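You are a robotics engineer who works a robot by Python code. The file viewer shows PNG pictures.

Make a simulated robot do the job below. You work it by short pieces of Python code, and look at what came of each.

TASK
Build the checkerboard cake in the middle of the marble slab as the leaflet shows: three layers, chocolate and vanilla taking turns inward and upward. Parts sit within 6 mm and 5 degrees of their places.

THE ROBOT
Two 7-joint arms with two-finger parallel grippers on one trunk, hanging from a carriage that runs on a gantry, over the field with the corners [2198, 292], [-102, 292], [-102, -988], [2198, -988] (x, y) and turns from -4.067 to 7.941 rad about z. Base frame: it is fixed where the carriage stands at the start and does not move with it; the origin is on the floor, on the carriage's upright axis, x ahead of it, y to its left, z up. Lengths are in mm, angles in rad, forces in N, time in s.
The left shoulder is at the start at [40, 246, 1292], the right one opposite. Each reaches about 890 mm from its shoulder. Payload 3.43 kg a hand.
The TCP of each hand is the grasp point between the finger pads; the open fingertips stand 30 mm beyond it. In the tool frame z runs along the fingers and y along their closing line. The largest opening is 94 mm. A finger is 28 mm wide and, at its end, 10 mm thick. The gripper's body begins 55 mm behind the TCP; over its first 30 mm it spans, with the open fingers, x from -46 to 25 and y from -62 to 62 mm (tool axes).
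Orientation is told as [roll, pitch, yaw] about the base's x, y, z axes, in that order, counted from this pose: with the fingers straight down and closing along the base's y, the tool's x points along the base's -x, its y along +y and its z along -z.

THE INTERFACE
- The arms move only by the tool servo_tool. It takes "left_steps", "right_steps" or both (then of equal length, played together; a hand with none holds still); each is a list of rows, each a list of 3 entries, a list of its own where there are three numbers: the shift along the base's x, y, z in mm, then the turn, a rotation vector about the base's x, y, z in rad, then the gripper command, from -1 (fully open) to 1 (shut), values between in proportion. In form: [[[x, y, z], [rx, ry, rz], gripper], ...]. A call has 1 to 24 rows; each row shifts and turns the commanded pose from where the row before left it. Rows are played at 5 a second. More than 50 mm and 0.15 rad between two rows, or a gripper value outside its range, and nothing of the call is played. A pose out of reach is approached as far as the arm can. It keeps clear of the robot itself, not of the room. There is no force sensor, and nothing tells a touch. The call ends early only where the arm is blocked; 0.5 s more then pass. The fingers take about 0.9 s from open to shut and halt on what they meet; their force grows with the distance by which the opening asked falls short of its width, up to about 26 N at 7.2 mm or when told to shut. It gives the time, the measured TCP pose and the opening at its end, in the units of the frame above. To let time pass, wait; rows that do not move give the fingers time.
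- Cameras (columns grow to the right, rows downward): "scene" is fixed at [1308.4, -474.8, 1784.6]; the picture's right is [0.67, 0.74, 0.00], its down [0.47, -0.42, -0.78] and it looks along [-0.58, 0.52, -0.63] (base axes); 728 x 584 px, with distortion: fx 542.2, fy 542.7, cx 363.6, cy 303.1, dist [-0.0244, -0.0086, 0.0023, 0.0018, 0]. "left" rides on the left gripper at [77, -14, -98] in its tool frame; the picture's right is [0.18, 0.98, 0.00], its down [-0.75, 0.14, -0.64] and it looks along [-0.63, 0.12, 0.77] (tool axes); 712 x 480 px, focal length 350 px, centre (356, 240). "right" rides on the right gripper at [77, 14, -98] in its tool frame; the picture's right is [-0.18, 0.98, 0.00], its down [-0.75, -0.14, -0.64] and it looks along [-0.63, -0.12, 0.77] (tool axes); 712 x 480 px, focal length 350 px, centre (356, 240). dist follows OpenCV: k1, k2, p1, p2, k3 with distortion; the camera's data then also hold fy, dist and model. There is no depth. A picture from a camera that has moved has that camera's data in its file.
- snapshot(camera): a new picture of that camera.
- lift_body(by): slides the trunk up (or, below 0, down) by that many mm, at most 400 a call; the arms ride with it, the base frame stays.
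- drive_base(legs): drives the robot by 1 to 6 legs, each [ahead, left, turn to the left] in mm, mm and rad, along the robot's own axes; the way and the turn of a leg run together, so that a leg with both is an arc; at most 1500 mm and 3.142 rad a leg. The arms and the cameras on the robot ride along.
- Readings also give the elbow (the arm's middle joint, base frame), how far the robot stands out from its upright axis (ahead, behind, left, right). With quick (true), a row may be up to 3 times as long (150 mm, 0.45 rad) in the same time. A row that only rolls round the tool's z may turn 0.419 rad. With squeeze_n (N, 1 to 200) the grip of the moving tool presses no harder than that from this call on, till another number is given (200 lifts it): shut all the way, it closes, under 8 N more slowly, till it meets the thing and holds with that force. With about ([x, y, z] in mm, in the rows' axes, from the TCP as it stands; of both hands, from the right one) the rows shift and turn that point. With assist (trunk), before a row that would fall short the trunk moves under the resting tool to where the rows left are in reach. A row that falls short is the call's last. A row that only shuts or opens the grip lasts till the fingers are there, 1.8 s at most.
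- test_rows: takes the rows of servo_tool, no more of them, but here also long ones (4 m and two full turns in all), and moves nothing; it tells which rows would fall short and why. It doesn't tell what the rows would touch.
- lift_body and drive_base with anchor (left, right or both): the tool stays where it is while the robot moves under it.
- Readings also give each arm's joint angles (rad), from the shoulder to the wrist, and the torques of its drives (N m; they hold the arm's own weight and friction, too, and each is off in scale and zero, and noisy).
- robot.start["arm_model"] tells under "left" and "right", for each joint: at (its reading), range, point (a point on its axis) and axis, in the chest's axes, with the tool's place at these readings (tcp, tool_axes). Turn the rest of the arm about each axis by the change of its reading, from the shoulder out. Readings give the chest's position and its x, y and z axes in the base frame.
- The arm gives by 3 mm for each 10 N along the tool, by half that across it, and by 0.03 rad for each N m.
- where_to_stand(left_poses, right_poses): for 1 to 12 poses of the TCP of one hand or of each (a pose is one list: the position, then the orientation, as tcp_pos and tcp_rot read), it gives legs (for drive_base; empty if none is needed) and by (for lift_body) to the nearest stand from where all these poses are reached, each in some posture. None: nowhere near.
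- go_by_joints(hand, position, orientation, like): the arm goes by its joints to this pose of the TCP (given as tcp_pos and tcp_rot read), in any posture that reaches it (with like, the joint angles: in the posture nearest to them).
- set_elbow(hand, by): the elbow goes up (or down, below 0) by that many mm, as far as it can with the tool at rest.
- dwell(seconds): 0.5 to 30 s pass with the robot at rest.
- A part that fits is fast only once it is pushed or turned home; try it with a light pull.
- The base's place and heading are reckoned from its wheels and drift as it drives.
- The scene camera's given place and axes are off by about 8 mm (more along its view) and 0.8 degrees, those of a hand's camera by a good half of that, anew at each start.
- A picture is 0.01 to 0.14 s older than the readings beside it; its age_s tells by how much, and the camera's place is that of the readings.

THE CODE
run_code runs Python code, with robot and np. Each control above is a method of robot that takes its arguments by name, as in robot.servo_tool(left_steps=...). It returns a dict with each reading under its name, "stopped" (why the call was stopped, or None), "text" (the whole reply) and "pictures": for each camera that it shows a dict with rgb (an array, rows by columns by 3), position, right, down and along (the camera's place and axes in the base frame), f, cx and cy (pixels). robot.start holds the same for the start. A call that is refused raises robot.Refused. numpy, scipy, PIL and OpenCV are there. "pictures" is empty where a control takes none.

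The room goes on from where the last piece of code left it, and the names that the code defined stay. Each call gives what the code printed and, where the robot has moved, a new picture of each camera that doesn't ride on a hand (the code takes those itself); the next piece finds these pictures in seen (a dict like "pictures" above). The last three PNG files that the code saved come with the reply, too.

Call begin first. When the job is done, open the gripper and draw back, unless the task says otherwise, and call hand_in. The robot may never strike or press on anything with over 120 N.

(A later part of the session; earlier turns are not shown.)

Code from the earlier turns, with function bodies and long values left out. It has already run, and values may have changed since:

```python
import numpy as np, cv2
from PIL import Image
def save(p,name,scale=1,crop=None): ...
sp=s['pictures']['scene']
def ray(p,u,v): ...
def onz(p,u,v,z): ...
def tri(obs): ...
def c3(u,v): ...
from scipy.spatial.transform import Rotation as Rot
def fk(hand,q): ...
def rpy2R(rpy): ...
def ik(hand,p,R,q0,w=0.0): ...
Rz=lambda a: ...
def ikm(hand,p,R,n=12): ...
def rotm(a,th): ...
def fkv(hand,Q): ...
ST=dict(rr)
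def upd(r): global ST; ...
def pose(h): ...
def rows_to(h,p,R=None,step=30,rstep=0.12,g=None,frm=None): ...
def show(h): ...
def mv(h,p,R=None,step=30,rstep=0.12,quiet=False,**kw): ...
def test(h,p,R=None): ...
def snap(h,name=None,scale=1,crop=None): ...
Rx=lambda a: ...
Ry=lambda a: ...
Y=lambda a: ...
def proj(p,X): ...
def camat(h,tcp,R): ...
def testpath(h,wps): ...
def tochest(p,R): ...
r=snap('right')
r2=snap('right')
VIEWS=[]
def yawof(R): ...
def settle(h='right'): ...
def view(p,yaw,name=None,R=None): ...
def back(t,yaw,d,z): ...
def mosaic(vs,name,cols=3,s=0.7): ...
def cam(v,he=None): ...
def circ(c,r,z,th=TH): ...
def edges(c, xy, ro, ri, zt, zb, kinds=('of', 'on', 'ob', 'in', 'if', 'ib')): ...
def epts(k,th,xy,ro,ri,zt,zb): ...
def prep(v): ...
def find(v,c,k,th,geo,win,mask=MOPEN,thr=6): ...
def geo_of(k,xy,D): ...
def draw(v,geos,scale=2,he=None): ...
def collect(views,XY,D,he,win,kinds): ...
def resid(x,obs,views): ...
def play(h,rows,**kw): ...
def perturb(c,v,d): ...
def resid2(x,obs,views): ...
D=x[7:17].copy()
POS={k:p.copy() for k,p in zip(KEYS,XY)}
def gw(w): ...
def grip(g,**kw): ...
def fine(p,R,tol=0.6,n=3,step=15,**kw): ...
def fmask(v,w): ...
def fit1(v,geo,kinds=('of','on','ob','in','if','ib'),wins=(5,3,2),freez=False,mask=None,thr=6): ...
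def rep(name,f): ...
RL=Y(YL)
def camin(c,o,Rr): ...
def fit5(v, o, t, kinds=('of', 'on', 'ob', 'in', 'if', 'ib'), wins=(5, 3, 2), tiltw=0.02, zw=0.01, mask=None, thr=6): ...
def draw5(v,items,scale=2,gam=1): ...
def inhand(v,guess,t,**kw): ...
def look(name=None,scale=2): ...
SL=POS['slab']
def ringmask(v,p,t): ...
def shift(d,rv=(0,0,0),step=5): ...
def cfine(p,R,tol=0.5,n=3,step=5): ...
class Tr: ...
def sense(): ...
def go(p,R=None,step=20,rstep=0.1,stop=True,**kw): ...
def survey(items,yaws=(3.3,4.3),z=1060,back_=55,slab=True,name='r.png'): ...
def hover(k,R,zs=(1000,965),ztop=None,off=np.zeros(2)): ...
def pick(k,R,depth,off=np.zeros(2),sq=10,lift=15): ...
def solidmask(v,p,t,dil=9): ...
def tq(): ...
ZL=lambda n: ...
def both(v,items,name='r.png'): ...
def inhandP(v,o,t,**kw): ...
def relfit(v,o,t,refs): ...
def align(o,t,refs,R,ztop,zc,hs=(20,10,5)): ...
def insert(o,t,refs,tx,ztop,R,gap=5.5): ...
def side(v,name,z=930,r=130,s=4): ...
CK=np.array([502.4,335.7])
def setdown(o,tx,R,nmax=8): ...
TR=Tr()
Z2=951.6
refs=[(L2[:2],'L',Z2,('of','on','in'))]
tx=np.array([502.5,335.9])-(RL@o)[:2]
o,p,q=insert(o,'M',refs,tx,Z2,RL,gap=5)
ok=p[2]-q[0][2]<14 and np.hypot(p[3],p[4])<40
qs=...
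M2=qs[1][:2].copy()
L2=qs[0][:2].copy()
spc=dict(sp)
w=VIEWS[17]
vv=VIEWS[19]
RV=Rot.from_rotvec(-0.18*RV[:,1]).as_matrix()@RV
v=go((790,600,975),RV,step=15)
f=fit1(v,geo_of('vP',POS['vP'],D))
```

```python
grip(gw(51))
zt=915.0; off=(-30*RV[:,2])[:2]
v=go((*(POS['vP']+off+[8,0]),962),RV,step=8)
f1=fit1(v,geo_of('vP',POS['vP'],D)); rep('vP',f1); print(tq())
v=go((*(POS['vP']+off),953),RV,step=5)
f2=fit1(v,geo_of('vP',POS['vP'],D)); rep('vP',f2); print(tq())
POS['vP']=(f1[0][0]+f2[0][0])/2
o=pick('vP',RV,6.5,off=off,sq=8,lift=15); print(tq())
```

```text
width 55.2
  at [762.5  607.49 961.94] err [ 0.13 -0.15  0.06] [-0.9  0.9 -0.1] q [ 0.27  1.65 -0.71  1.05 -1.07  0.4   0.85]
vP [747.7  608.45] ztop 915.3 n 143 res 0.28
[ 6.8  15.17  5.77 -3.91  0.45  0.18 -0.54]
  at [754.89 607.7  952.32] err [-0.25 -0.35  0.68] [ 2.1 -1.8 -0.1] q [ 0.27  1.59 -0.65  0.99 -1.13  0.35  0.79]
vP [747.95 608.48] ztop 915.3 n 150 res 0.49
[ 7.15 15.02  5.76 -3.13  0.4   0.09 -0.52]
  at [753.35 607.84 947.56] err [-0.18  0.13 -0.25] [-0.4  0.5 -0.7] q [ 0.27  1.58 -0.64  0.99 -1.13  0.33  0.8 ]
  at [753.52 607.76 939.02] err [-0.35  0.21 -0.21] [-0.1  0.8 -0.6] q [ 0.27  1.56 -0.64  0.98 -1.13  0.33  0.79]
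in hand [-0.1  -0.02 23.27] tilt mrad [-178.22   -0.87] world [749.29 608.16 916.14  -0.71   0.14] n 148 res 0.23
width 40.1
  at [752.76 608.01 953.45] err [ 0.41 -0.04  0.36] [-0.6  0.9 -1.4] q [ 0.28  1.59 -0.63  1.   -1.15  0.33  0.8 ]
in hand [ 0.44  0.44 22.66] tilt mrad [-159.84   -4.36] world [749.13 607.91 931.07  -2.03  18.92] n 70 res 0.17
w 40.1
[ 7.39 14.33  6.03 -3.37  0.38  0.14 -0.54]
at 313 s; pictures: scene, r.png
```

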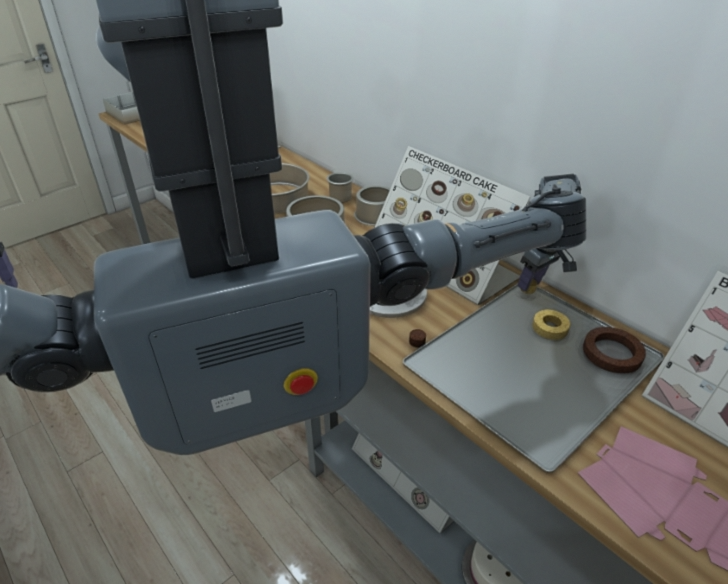

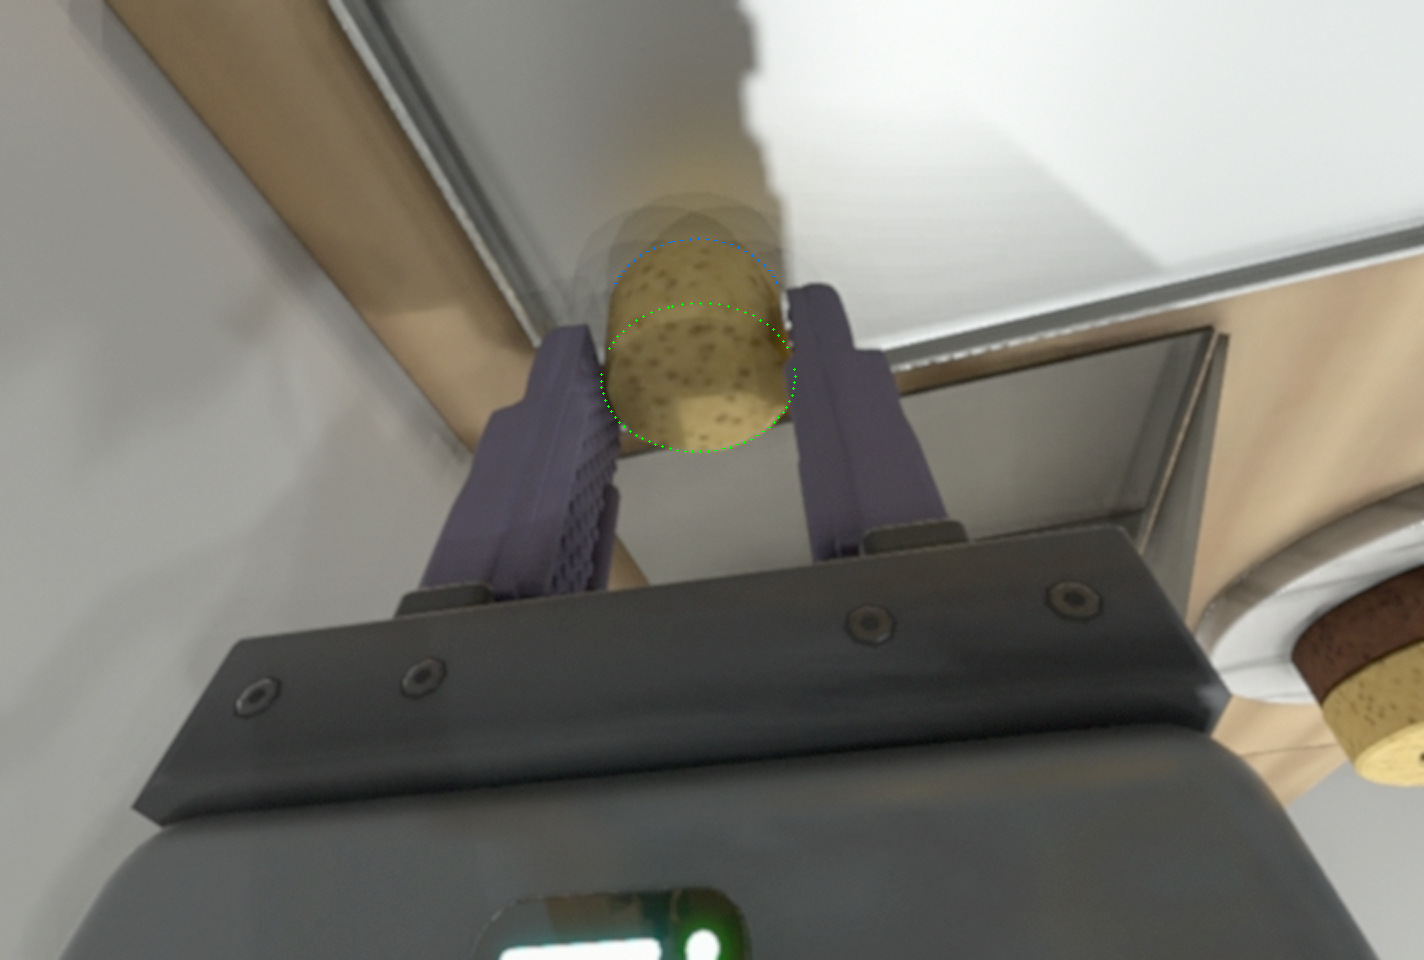

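```python
go((790,600,980),RV,step=10,stop=False)
go((830,500,1000),RV,step=20,stop=False)
v=go((700,370,1030),RV,step=25); assert v['w']>39
o=np.array([-0.6,0.2,23.9])
def relfit(v,o,t,refs):
    o2,p=inhand(v,o,t,wins=(2,1.5),tiltw=0.3 if t=='P' else 0.05,zw=2.0 if t=='P' else 0.01); mk=solidmask(v,p,t) if t!='L' else ringmask(v,p,t); out=[]
    for xy,tt,zt,kinds in refs:
        q,n,res=fit5(v,np.r_[xy,zt],tt,kinds=kinds,wins=(3,2,1.5),tiltw=2,zw=1.0,mask=mk)
        print('   ref',tt,q[:3],'n',n,'res %.2f'%res,'held-ref',p[:2]-q[:2]); out.append(q)
    draw5(v,[(p,t)]+[(q,r[1]) for q,r in zip(out,refs)],3,gam=.7).crop((450,0,1750,950)).save('r.png')
    return o2,p,out
refs=[(M2,'M',Z2,('in',)),(L2,'L',Z2,('of','on'))]
o,tx,q=align(o,'P',refs,RV,Z2,1030)
```

```text
at [ 699.44  369.98 1030.78] err [ 0.56  0.02 -0.78] [ 4.2 -2.6 -0.7] q [ 0.61  2.08 -1.01  2.18 -0.89  0.16  1.61]
  at [ 509.49  335.51 1028.89] err [-1.43 -0.15  1.11] [-1.6  1.9 -1.1] q [ 1.23  1.35 -1.18  1.89 -1.48 -0.1   1.83]
  at [ 507.74  335.36 1018.2 ] err [ 0.32  0.   -0.08] [-1.1  1.4 -0.1] q [ 1.31  1.35 -1.3   1.89 -1.43 -0.09  1.83]
in hand [ 0.02  0.3  23.35] tilt mrad [-179.     -2.04] world [503.6  335.46 995.23  -0.93  -1.17] n 143 res 0.19
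   ref M [502.91 335.98 951.7 ] n 54 res 0.25 held-ref [ 0.68 -0.52]
   ref L [501.67 336.88 952.14] n 58 res 0.15 held-ref [ 1.92 -1.41]
   tq [11.97  0.92  8.02 -0.03  0.44 -0.12 -0.58]
  at [ 507.09  335.65 1007.8 ] err [-0.    0.25 -0.23] [ 1.6 -0.1  2. ] q [ 1.29  1.35 -1.31  1.88 -1.4  -0.1   1.82]
in hand [ 0.15  0.36 23.  ] tilt mrad [-180.05    0.34] world [503.1  335.63 985.15  -1.35  -0.99] n 144 res 0.20
   ref M [503.16 336.02 952.19] n 63 res 0.24 held-ref [-0.06 -0.39]
   ref L [501.62 336.76 952.37] n 67 res 0.18 held-ref [ 1.49 -1.14]
   tq [12.59  1.17  7.85 -0.05  0.45 -0.1  -0.53]
  at [ 507.11  335.88 1002.22] err [-0.08  0.12  0.  ] [ 1.3 -0.4  1.8] q [ 1.28  1.35 -1.31  1.88 -1.39 -0.11  1.82]
in hand [ 0.34  0.43 22.53] tilt mrad [-179.84    0.18] world [503.38 335.76 980.    -1.21  -0.46] n 139 res 0.21
   ref M [502.81 336.68 951.86] n 59 res 0.17 held-ref [ 0.57 -0.92]
   ref L [501.71 336.97 952.78] n 67 res 0.13 held-ref [ 1.67 -1.21]
   tq [12.98  1.49  7.98  0.11  0.51 -0.15 -0.52]
at 326 s; pictures: scene, r.png
```

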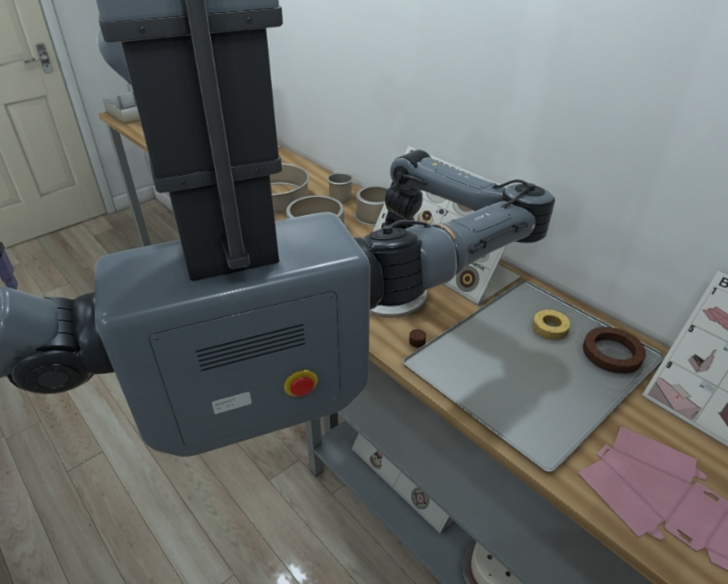

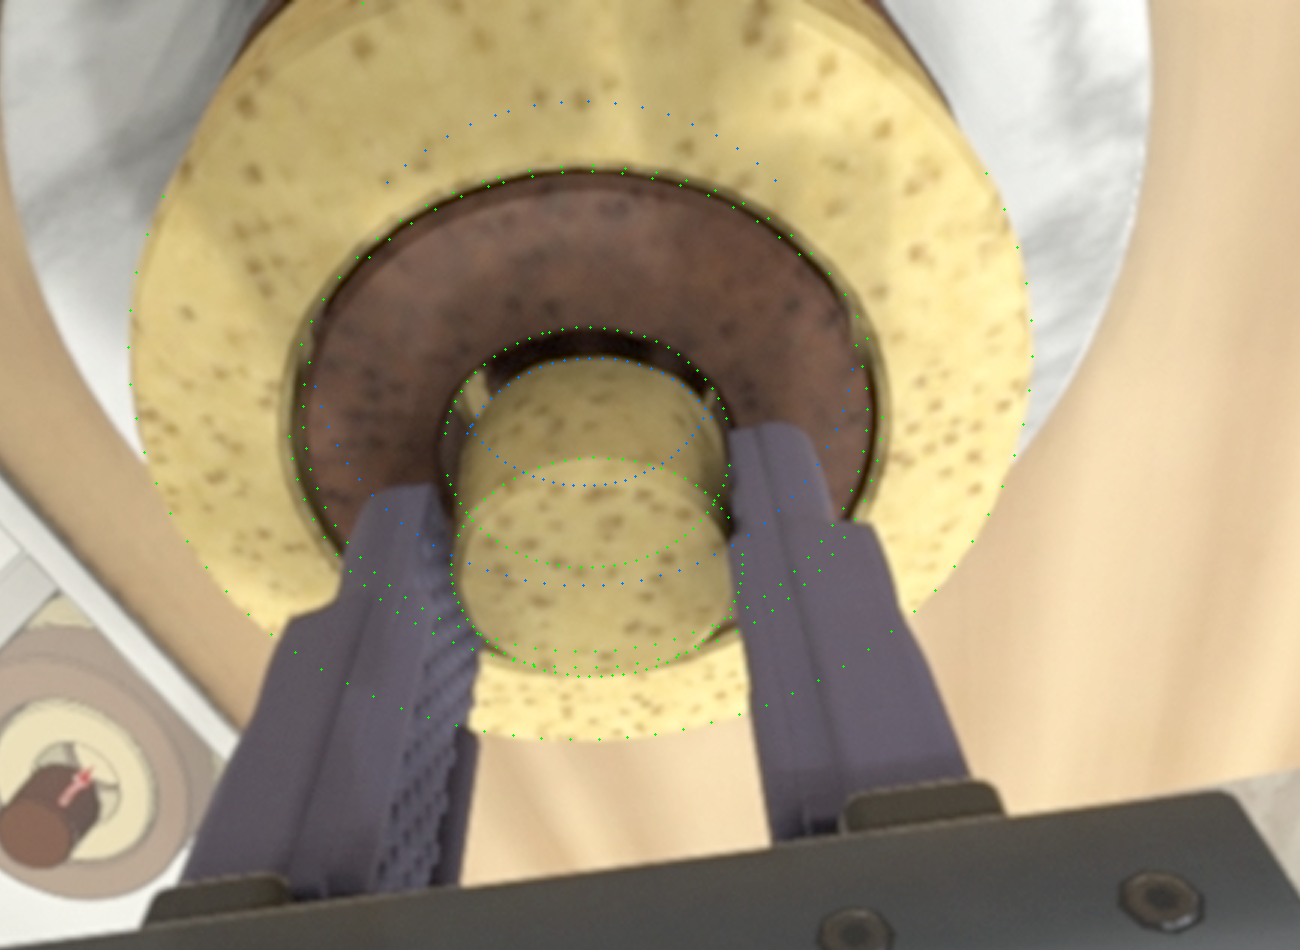

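```python
o=np.array([-0.2,0.3,23.3]); tx=np.array([502.9,336.3])-(RV@o)[:2]
o,p,q=insert(o,'P',refs,tx,Z2,RV,gap=6.7)
ok=p[2]-q[0][2]<16 and np.hypot(p[3],p[4])<40
print('ok',ok,ST['right_elbow'])
if ok:
    grip(gw(52)); TR.P+=0.5
    go(TR.p+[0,0,40],step=8,stop=False)
    grip(-1)
    v=go((590,340,1020),RV); side(v,'a.png',935)
```

```text
at [507.29 336.11 997.51] err [-0.01  0.09  0.01] [ 1.3 -0.3  1.9] q [ 1.27  1.35 -1.32  1.87 -1.37 -0.12  1.81]
in hand [ 0.32  0.4  22.5 ] tilt mrad [-179.36    0.2 ] world [503.54 336.03 975.32  -1.1   -0.07] n 146 res 0.20
Traceback (most recent call last):
  File "code41", line 6, in insert
    o,p,q=relfit(v,o0,t,refs); d=tq()-t0; print('   dtq',d)
          ~~~~~~^^^^^^^^^^^^^
  File "code54", line 9, in relfit
    q,n,res=fit5(v,np.r_[xy,zt],tt,kinds=kinds,wins=(3,2,1.5),tiltw=2,zw=1.0,mask=mk)
            ~~~~^^^^^^^^^^^^^^^^^^^^^^^^^^^^^^^^^^^^^^^^^^^^^^^^^^^^^^^^^^^^^^^^^^^^^
  File "code27", line 20, in fit5
    s=least_squares(fun,p); p=s.x
  File "code27", line 18, in fun
    cc=C(p); r=np.concatenate([((proj(cc,epts(kd,th,*g))-P)*N).sum(1) for kd,th,P,N,st in obs]); fs=win/4
               ~~~~~~~~~~~~~~^^^^^^^^^^^^^^^^^^^^^^^^^^^^^^^^^^^^^^^^^^^^^^^^^^^^^^^^^^^^^^^^^^
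ValueError: need at least one array to concatenate
at 327 s; pictures: scene
```

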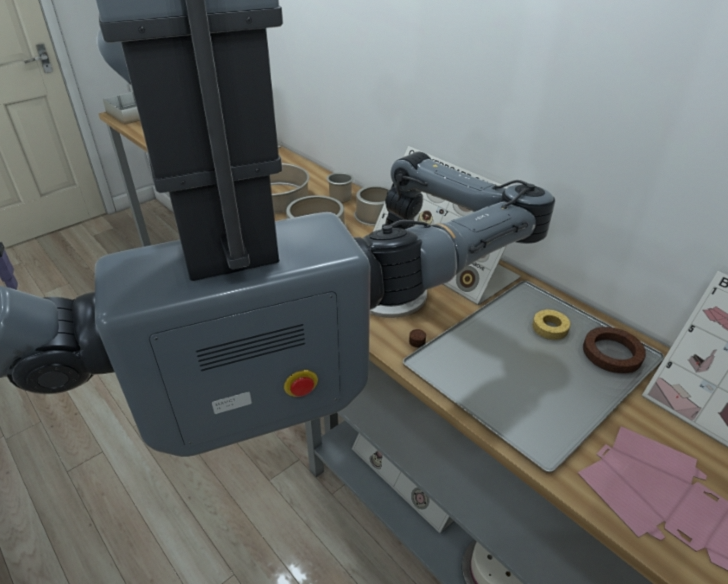

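```python
refs=[(L2,'L',Z2,('of','on'))]
o=np.array([-0.2,0.3,23.3])
o,p,q=insert(o,'P',refs,tx,Z2,RV,gap=6.7)
ok=p[2]-q[0][2]<16 and np.hypot(p[3],p[4])<40
print('ok',ok,ST['right_elbow'])
if ok:
    grip(gw(52)); TR.P+=0.5
    go(TR.p+[0,0,40],step=8,stop=False)
    grip(-1)
    v=go((590,340,1020),RV); side(v,'a.png',935)
```

```text
at [507.29 336.11 997.52] err [-0.01  0.09  0.01] [ 1.2 -0.3  1.8] q [ 1.27  1.36 -1.32  1.87 -1.37 -0.12  1.81]
in hand [ 0.31  0.4  22.51] tilt mrad [-179.36    0.17] world [503.53 336.03 975.31  -1.07  -0.07] n 145 res 0.20
   ref L [501.31 336.47 952.32] n 66 res 0.19 held-ref [ 2.22 -0.44]
   dtq [ 0.25 -0.25 -0.03  0.23 -0.01 -0.06  0.01]
  at [507.52 335.87 994.32] err [-0.24  0.33  0.13] [-2.   0.4 -0.2] q [ 1.26  1.35 -1.32  1.88 -1.37 -0.13  1.81]
in hand [ 0.33  0.3  22.56] tilt mrad [-179.1    -2.43] world [503.8  335.95 972.07  -0.38  -0.24] n 143 res 0.18
   ref L [501.59 336.07 952.33] n 71 res 0.22 held-ref [ 2.22 -0.12]
   dtq [ 0.22  0.13 -0.21  0.02  0.01 -0.09  0.01]
  at [507.32 336.36 991.39] err [-0.05 -0.16 -0.02] [-2.1 -0.  -0.4] q [ 1.25  1.35 -1.32  1.88 -1.36 -0.13  1.81]
in hand [ 0.05  0.23 22.91] tilt mrad [-177.08   -1.82] world [503.27 336.55 968.84   0.44   2.15] n 120 res 0.21
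   ref L [501.39 336.5  952.55] n 71 res 0.20 held-ref [1.88 0.05]
   dtq [ 0.18  0.27 -0.37  0.15  0.03 -0.1   0.  ]
  at [507.4  336.31 988.32] err [-0.12 -0.11 -0.02] [-0.4 -1.3 -0.3] q [ 1.25  1.36 -1.32  1.87 -1.35 -0.13  1.8 ]
in hand [ 0.2   0.3  22.71] tilt mrad [-178.42   -0.63] world [503.49 336.38 965.94  -0.15   2.02] n 110 res 0.17
   ref L [501.43 336.63 951.58] n 71 res 0.19 held-ref [ 2.06 -0.25]
   dtq [-0.27 -0.07 -0.9  -0.33  0.01 -0.17 -0.03]
ok True [840.5, 358.6, 1266.7]
width 52.1
width 94.1
  at [ 590.13  340.7  1019.3 ] err [-0.13 -0.7   0.7 ] [-1.5 -4.2 -0.9] q [ 1.23  1.62 -1.28  2.09 -1.34 -0.04  1.77]
at 339 s; pictures: scene, r.png, a.png
```

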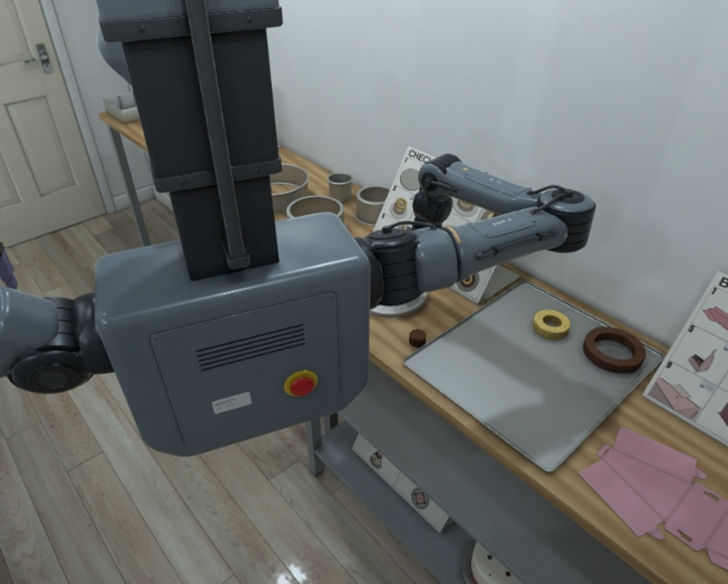

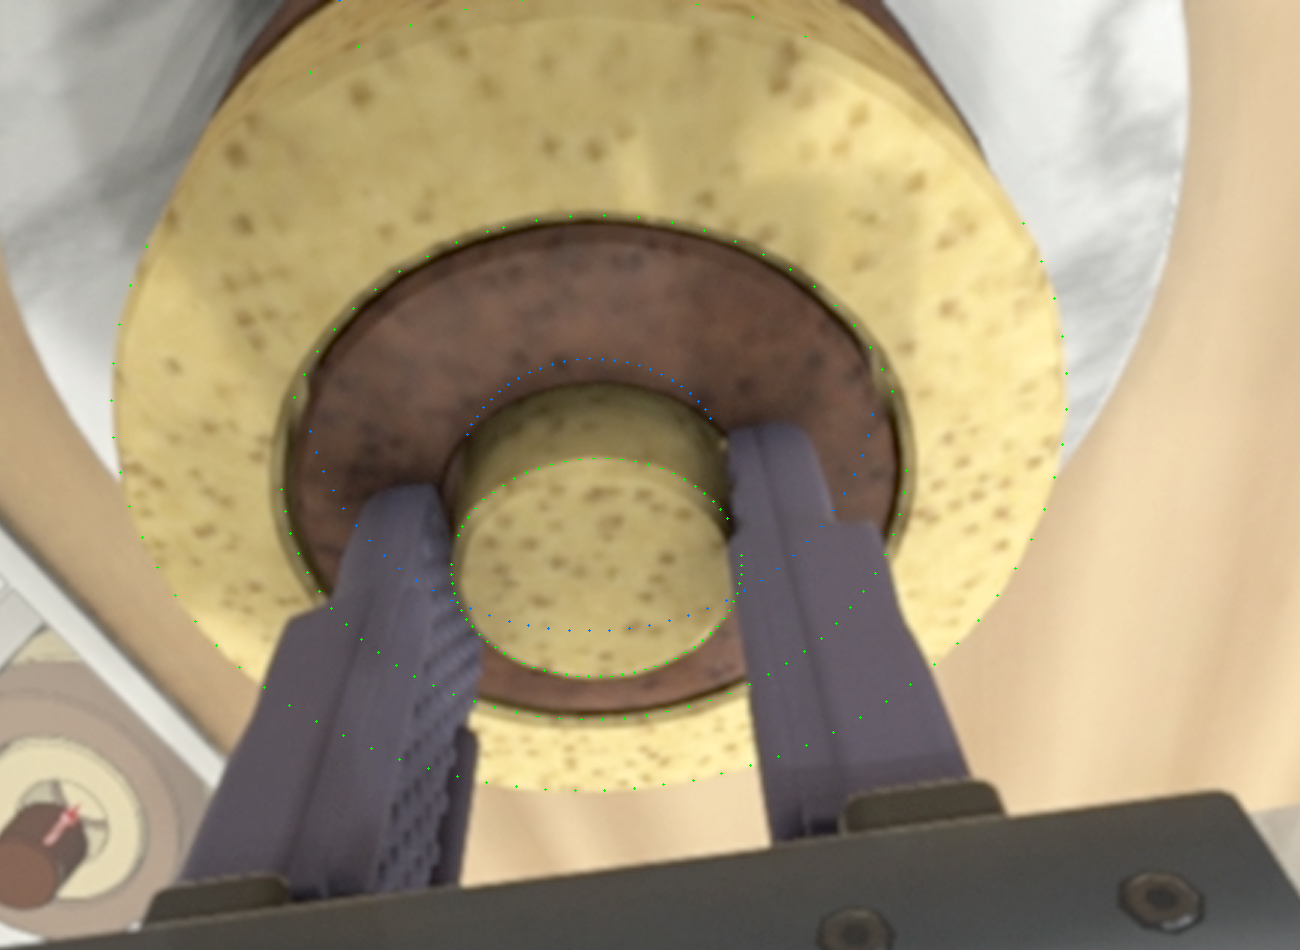

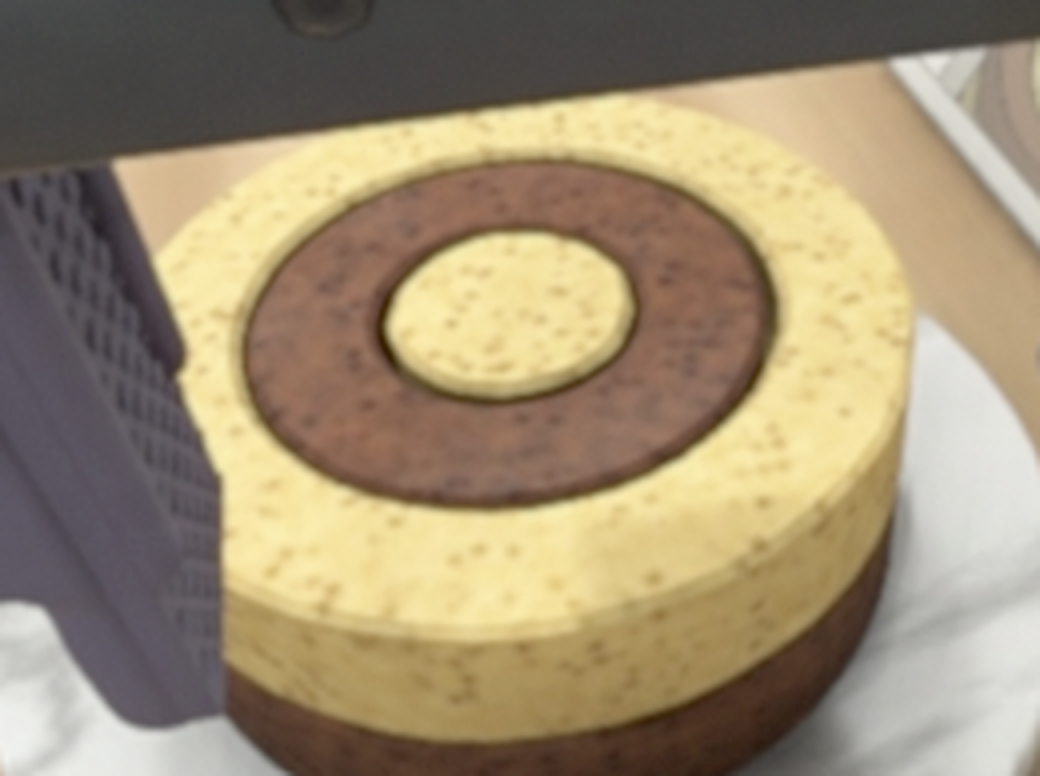

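```python
RW=Y(4.6); uw=RW[:2,1]; g2=POS['cL2']-55*uw; print(g2)
grip(gw(50))
go((760,380,1030),RL,step=25,stop=False)
v=go((850,430,1020),Y(4.3),step=25); print(ST['right_elbow'])
testpath('right',[((*g2,1000),RW),((*g2,929),RW),((*g2,1000),RW),((850,430,1040),Y(4.3)),((700,380,1040),RL),((463,375,1035),RL),((463,375,990),RL)])
```

```text
[962.62 574.2 ]
width 51.8
  at [ 849.39  430.29 1021.11] err [ 0.61 -0.29 -1.11] [-1.   0.4 -3. ] q [ 0.79  2.2  -1.31  1.98 -1.03  0.24 -0.04]
[1034.2, 251.2, 1419.4]
every row is in reach
at 347 s; pictures: scene
```

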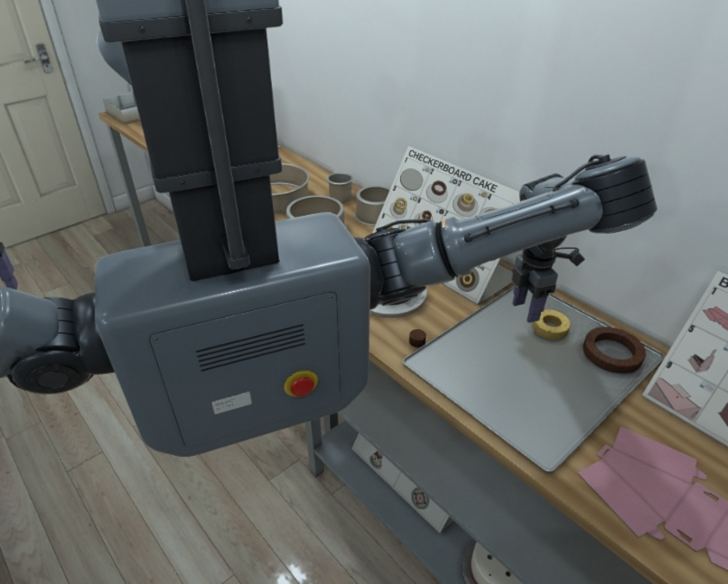

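```python
grip(gw(44))
v=hover('cL2',RW,(1000,975,960),off=-55*uw)
```

```text
width 45.8
  at [ 962.1   574.17 1000.25] err [ 0.52  0.03 -0.25] [-3.4  1.8  2.1] q [ 0.58  2.   -1.41  1.26 -0.9   0.56 -0.74]
cL2 [1017.73  568.38] ztop 915.3 n 183 res 0.24
  at [962.91 574.34 974.66] err [-0.29 -0.15  0.34] [-0.4  1.2  1.5] q [ 0.6   1.95 -1.47  1.24 -0.85  0.55 -0.72]
cL2 [1017.88  568.52] ztop 915.3 n 188 res 0.24
  at [962.81 574.35 960.05] err [-0.19 -0.16 -0.05] [-0.   1.1  1.1] q [ 0.61  1.93 -1.5   1.22 -0.82  0.54 -0.71]
cL2 [1018.09  568.82] ztop 915.3 n 188 res 0.25
at 355 s; pictures: scene, r.png
```

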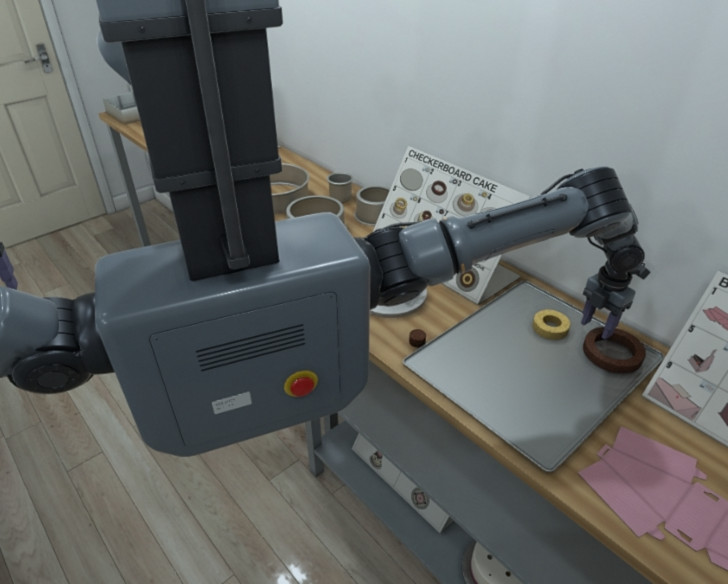

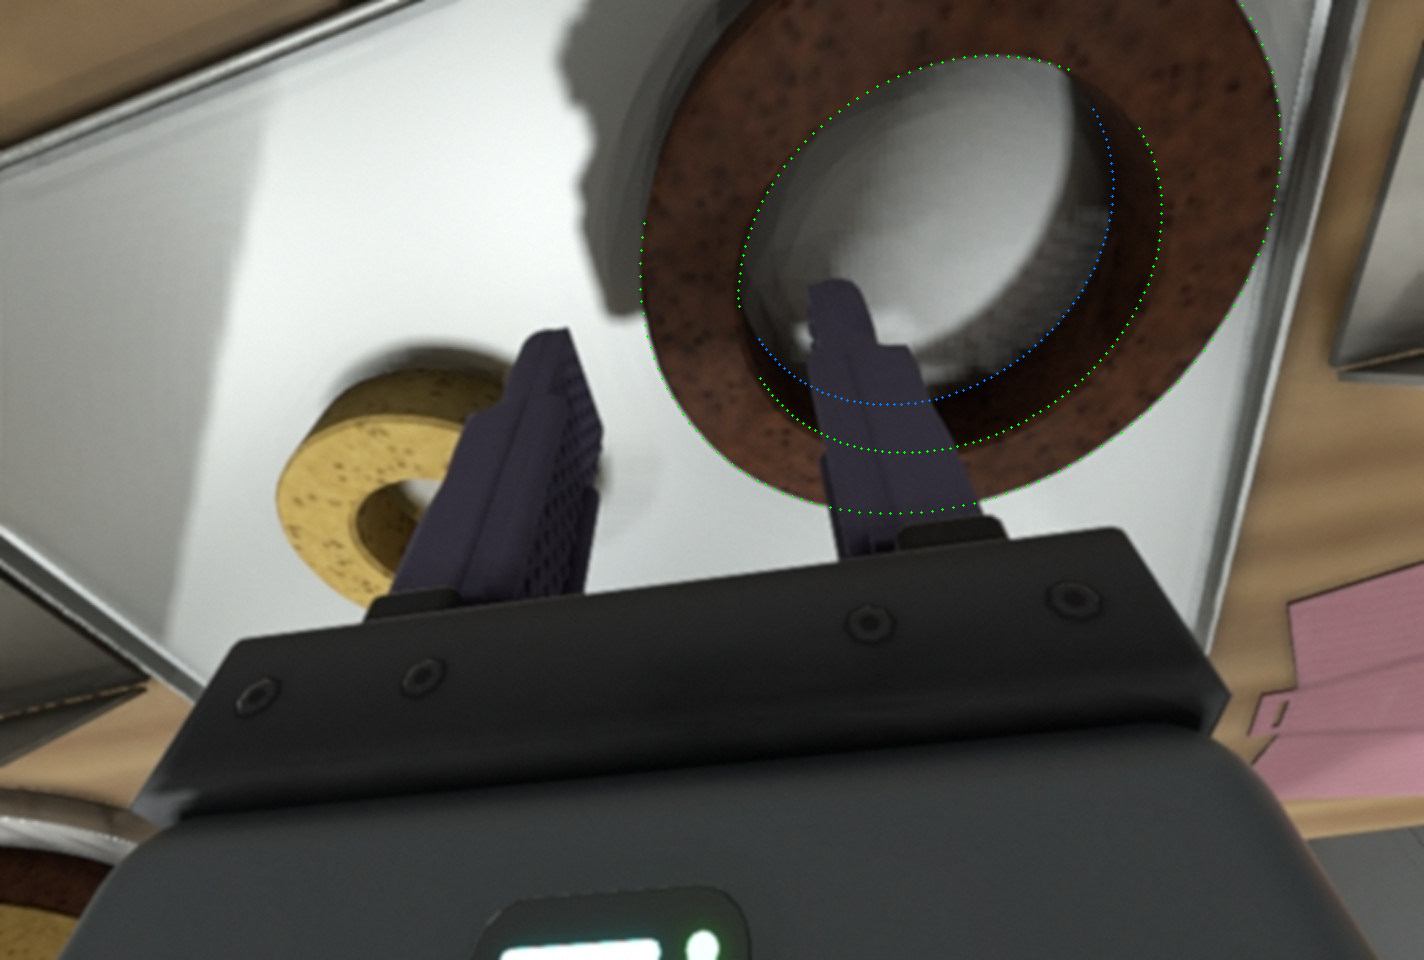

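```python
o=pick('cL2',RW,16.5,off=-55*uw,sq=12,lift=20)
assert abs(o[2]-13.5)<2.5
go(np.r_[TR.p[:2],1000],RW,step=15,stop=False)
go((850,430,1040),Y(4.3),step=20,stop=False)
go((700,380,1040),RL,step=25,stop=False)
tx=CK-(RL@o)[:2]
v=go((*tx,1035),RL,step=25)
HR=25.6
for hz in (20,10,4):
    v=go((*tx,Z2+HR+o[2]+hz),RL,step=8)
    o,p=inhand(v,o,'L',wins=(2,1.5)); mk=ringmask(v,p,'L')
    f=fit1(v,geo_of('slab',SL,D),kinds=('of','on'),mask=mk); rep('slab',f)
    q,n,res=fit5(v,np.r_[M2,Z2],'P',kinds=('of',),wins=(3,2,1.5),tiltw=2,zw=3.0,mask=mk); print('P2',q,n,res, tq())
draw5(v,[(p,'L'),(q,'P'),(np.r_[CK,Z2],'L')],gam=.8).save('r.png')
```

```text
at [963.23 574.71 947.49] err [ 0.11  0.13 -0.19] [0.2 0.7 0.4] q [ 0.62  1.91 -1.53  1.21 -0.79  0.54 -0.7 ]
  at [962.99 574.56 928.83] err [ 0.34  0.28 -0.03] [0.6 0.9 0.5] q [ 0.62  1.87 -1.57  1.19 -0.75  0.54 -0.68]
in hand [ 0.44 55.78 13.82] tilt mrad [-1.33 -0.38] world [1018.48  568.71  915.07    0.65   -1.44] n 156 res 0.23
width 23.5
  at [963.87 574.74 949.1 ] err [-0.54  0.1  -0.29] [1.6 0.5 0.7] q [ 0.61  1.9  -1.52  1.2  -0.79  0.55 -0.7 ]
in hand [ 0.26 55.24 13.79] tilt mrad [ 0.79 -2.26] world [1018.8   568.74  935.34   -2.68   -2.6 ] n 165 res 0.22
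w 23.5
  at [ 461.93  375.74 1034.65] err [ 1.22 -1.16  0.35] [-6.1 -3.6 -5.1] q [-0.87  2.27  0.46  1.6  -1.02  0.4   1.03]
  at [ 463.36  374.57 1010.81] err [-0.21  0.01  0.18] [-0.9  0.2  1.5] q [-0.92  2.27  0.46  1.6  -0.98  0.38  1.05]
in hand [ 0.05 55.21 13.72] tilt mrad [-2.79 -0.54] world [502.38 335.51 997.07   2.46  -2.58] n 171 res 0.15
slab [501.96 335.98] ztop 901.4 n 25 res 0.23
P2 [501.78 335.7  951.61  -0.     0.01] 71 0.1811293201120792 [17.5   3.9   6.13 -5.77  0.09  0.01 -0.51]
  at [ 463.56  374.68 1000.68] err [-0.41 -0.1   0.24] [-0.7  0.4  1. ] q [-0.95  2.27  0.46  1.59 -0.96  0.37  1.05]
in hand [ 0.01 55.22 13.73] tilt mrad [-3.45 -0.76] world [502.57 335.61 986.94   2.55  -3.36] n 156 res 0.19
slab [502.06 335.93] ztop 901.4 n 20 res 0.24
P2 [501.9  336.05 951.6   -0.     0.  ] 67 0.12874288989210214 [17.57  3.51  6.1  -5.69  0.05  0.02 -0.55]
  at [463.34 374.58 994.91] err [-0.19 -0.    0.02] [ 0.8 -1.3  0.8] q [-0.96  2.26  0.46  1.59 -0.95  0.37  1.05]
in hand [ 0.01 55.21 13.71] tilt mrad [-3.23 -0.09] world [502.34 335.5  981.19   1.41  -1.03] n 158 res 0.22
slab [502.38 336.68] ztop 901.4 n 20 res 0.21
P2 [501.86 336.32 951.63  -0.     0.  ] 69 0.09233832784115038 [17.72  3.42  5.94 -5.76  0.1  -0.01 -0.51]
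at 376 s; pictures: scene, r.png
```

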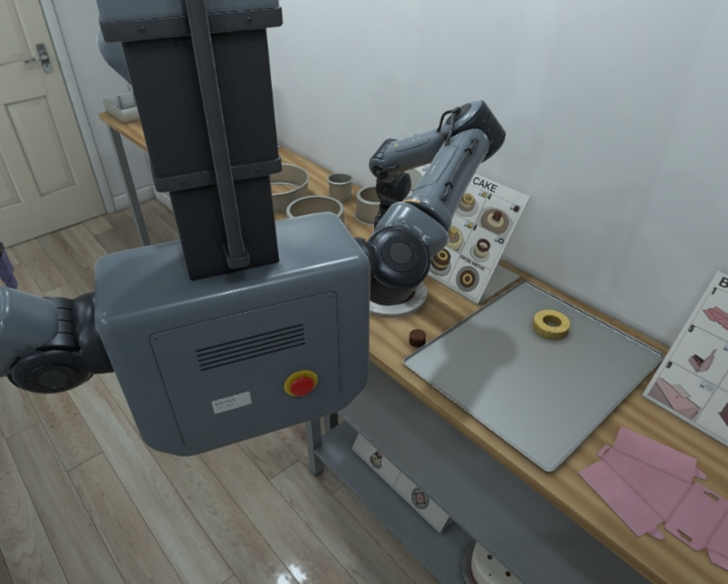

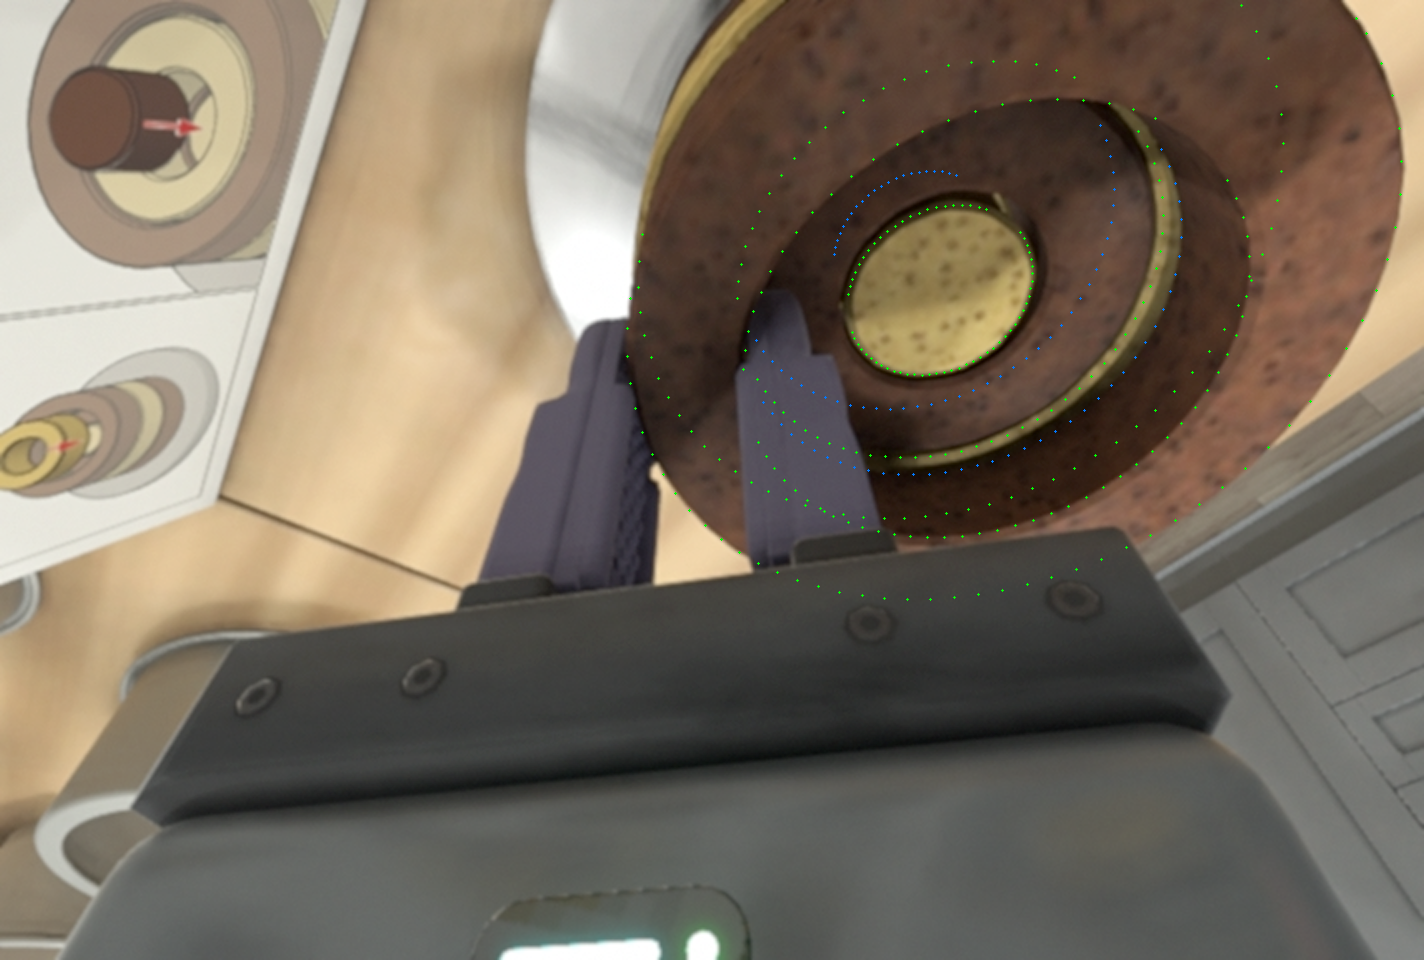

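```python
tx=np.array([502.3,336.0])-(RL@o)[:2]
v=setdown(o,tx,RL,nmax=7)
grip(gw(44)); TR.P+=1
go(TR.p+[0,0,45],step=8,stop=False)
grip(-1)
v=go(back(CK,3.927,35,1065),RL)
qs=both(v,[(CK,'L',977.2,('of','on','in','if'))],'a.png'); L3=qs[0]
f=fit1(v,geo_of('slab',SL,D),kinds=('of','on'),mask=solidmask(v,L3,'L')); rep('slab',f)
```

```text
at [463.27 375.05 994.06] err [-0.02 -0.02 -0.14] [ 0.8 -1.3  0.5] q [-0.96  2.26  0.46  1.59 -0.95  0.37  1.05]
   dtq [-0.38 -0.31 -0.14 -0.07  0.06 -0.03  0.  ]
  at [463.17 374.88 992.94] err [ 0.08  0.15 -0.02] [ 1.1 -1.2  0.7] q [-0.97  2.26  0.46  1.58 -0.94  0.37  1.05]
   dtq [-0.03  0.31  0.1   0.23  0.01  0.03 -0.01]
  at [463.12 374.92 991.95] err [ 0.14  0.11 -0.03] [ 0.9  0.3 -0.9] q [-0.97  2.27  0.46  1.58 -0.94  0.37  1.05]
   dtq [-0.37  0.31 -0.1  -0.39  0.09  0.03 -0.02]
  at [463.39 375.13 990.89] err [-0.13 -0.09  0.02] [ 0.5  0.  -0.8] q [-0.97  2.27  0.46  1.58 -0.94  0.37  1.05]
   dtq [-0.79 -0.08 -0.14  0.08  0.   -0.05 -0.01]
  at [463.36 375.13 990.16] err [-0.11 -0.1  -0.25] [ 0.8  0.3 -0.8] q [-0.97  2.27  0.46  1.58 -0.94  0.37  1.05]
   dtq [-1.57 -0.25 -0.63  0.31  0.15 -0.33 -0.04]
CONTACT
in hand [-0.02 55.2  13.75] tilt mrad [-4.1  -0.98] world [502.42 336.11 976.45   1.46  -3.84] n 173 res 0.20
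width 44.0
width 93.9
  at [ 527.47  360.3  1065.49] err [-0.32  0.15 -0.49] [ 3.2  0.3 -2.8] q [-0.6   2.1   0.36  1.83 -1.16  0.34  1.01]
L [502.79 336.03 977.6    0.98   0.  ] n 212 res 0.03
slab [502.11 335.37] ztop 901.4 n 53 res 0.02
at 388 s; pictures: scene, a.png
```

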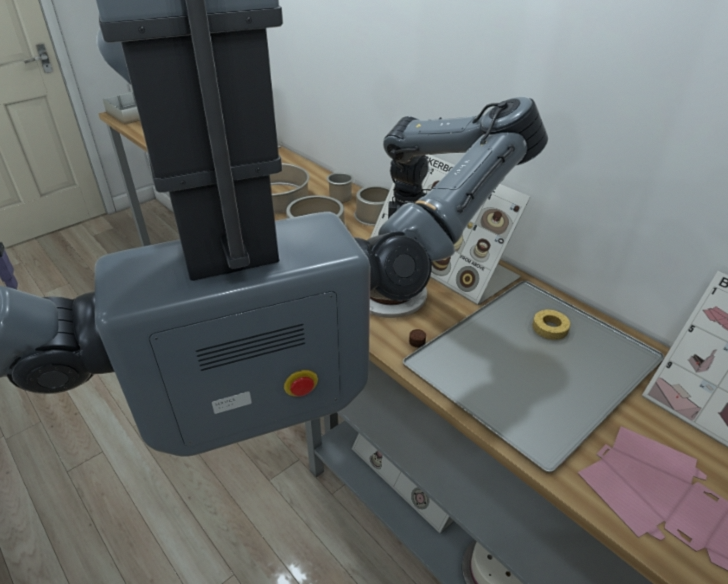

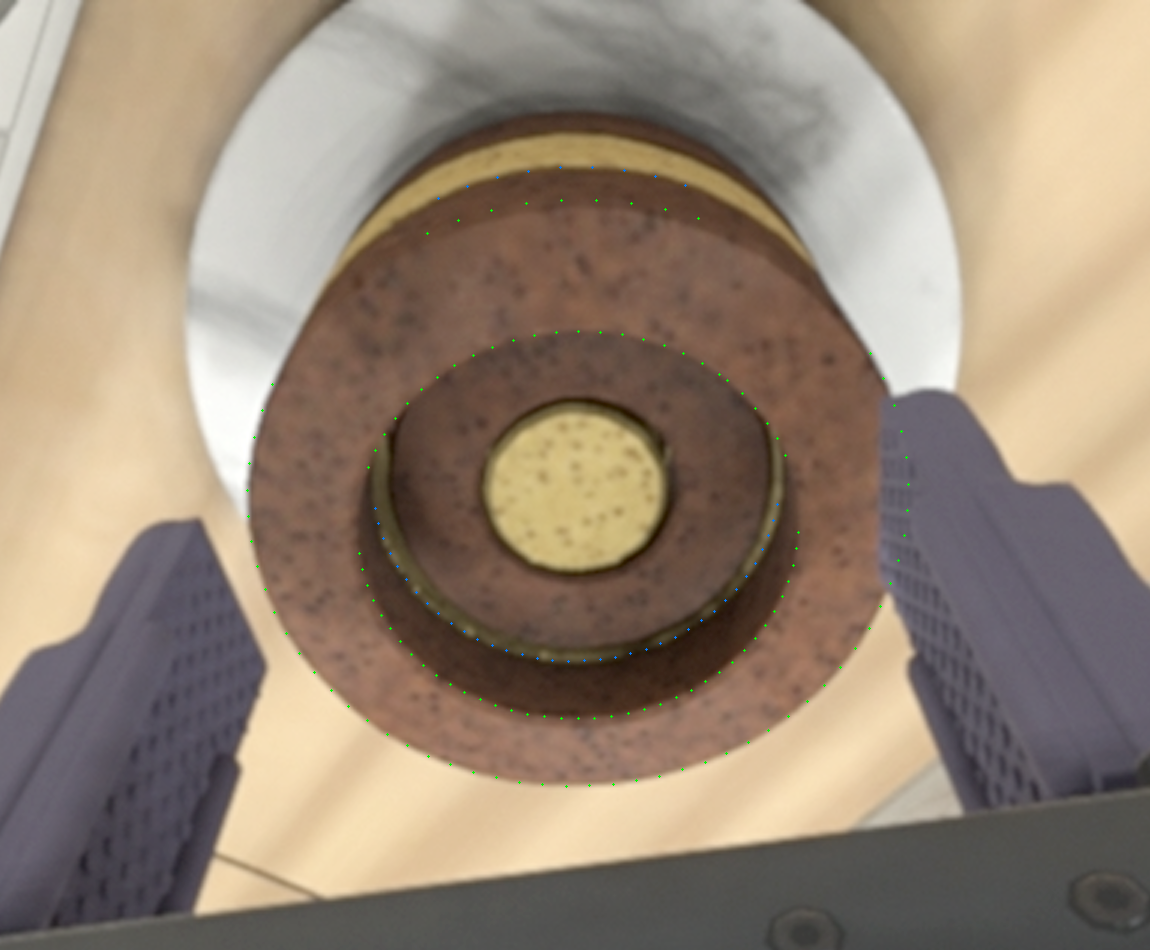

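```python
go((740,370,1050),RL,step=30,stop=False)
go((850,450,1020),RL,step=30,stop=False)
v=hover('vM2',RL,(995,968,955))
o=pick('vM2',RL,7,sq=12)
```

```text
at [869.5  533.35 996.04] err [ 0.12  0.76 -1.04] [-3.8  2.5  3.3] q [ 0.35  2.06 -1.19  1.56 -0.78  0.46  0.25]
vM2 [870.04 534.69] ztop 915.3 n 237 res 0.23
  at [869.24 534.27 967.69] err [ 0.38 -0.16  0.31] [-2.   1.   1.8] q [ 0.35  2.   -1.22  1.53 -0.74  0.43  0.26]
vM2 [869.67 534.42] ztop 915.3 n 276 res 0.24
  at [869.74 534.06 954.82] err [-0.12  0.05  0.18] [ 0.7 -0.7 -1.1] q [ 0.34  1.98 -1.24  1.52 -0.72  0.43  0.25]
vM2 [869.65 534.57] ztop 915.3 n 296 res 0.25
  at [870.04 534.61 947.27] err [-0.38 -0.12  0.03] [ 0.6 -0.6 -0.7] q [ 0.34  1.96 -1.24  1.5  -0.71  0.42  0.25]
  at [869.84 534.4  937.98] err [-0.18  0.09  0.32] [ 0.9 -0.2 -1. ] q [ 0.34  1.94 -1.25  1.49 -0.7   0.41  0.25]
in hand [-0.38  0.46 22.95] tilt mrad [-1.98 -0.54] world [869.89 533.8  915.04   0.15  -1.56] n 301 res 0.05
width 86.2
  at [870.25 534.45 953.01] err [-0.59  0.04  0.3 ] [ 1.9 -1.6 -2.3] q [ 0.34  1.98 -1.23  1.51 -0.72  0.43  0.25]
in hand [-0.37  0.11 22.93] tilt mrad [-0.44  0.5 ] world [870.03 534.07 930.08  -1.21   1.69] n 294 res 0.21
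w 86.2
at 401 s; pictures: scene, r.png
```

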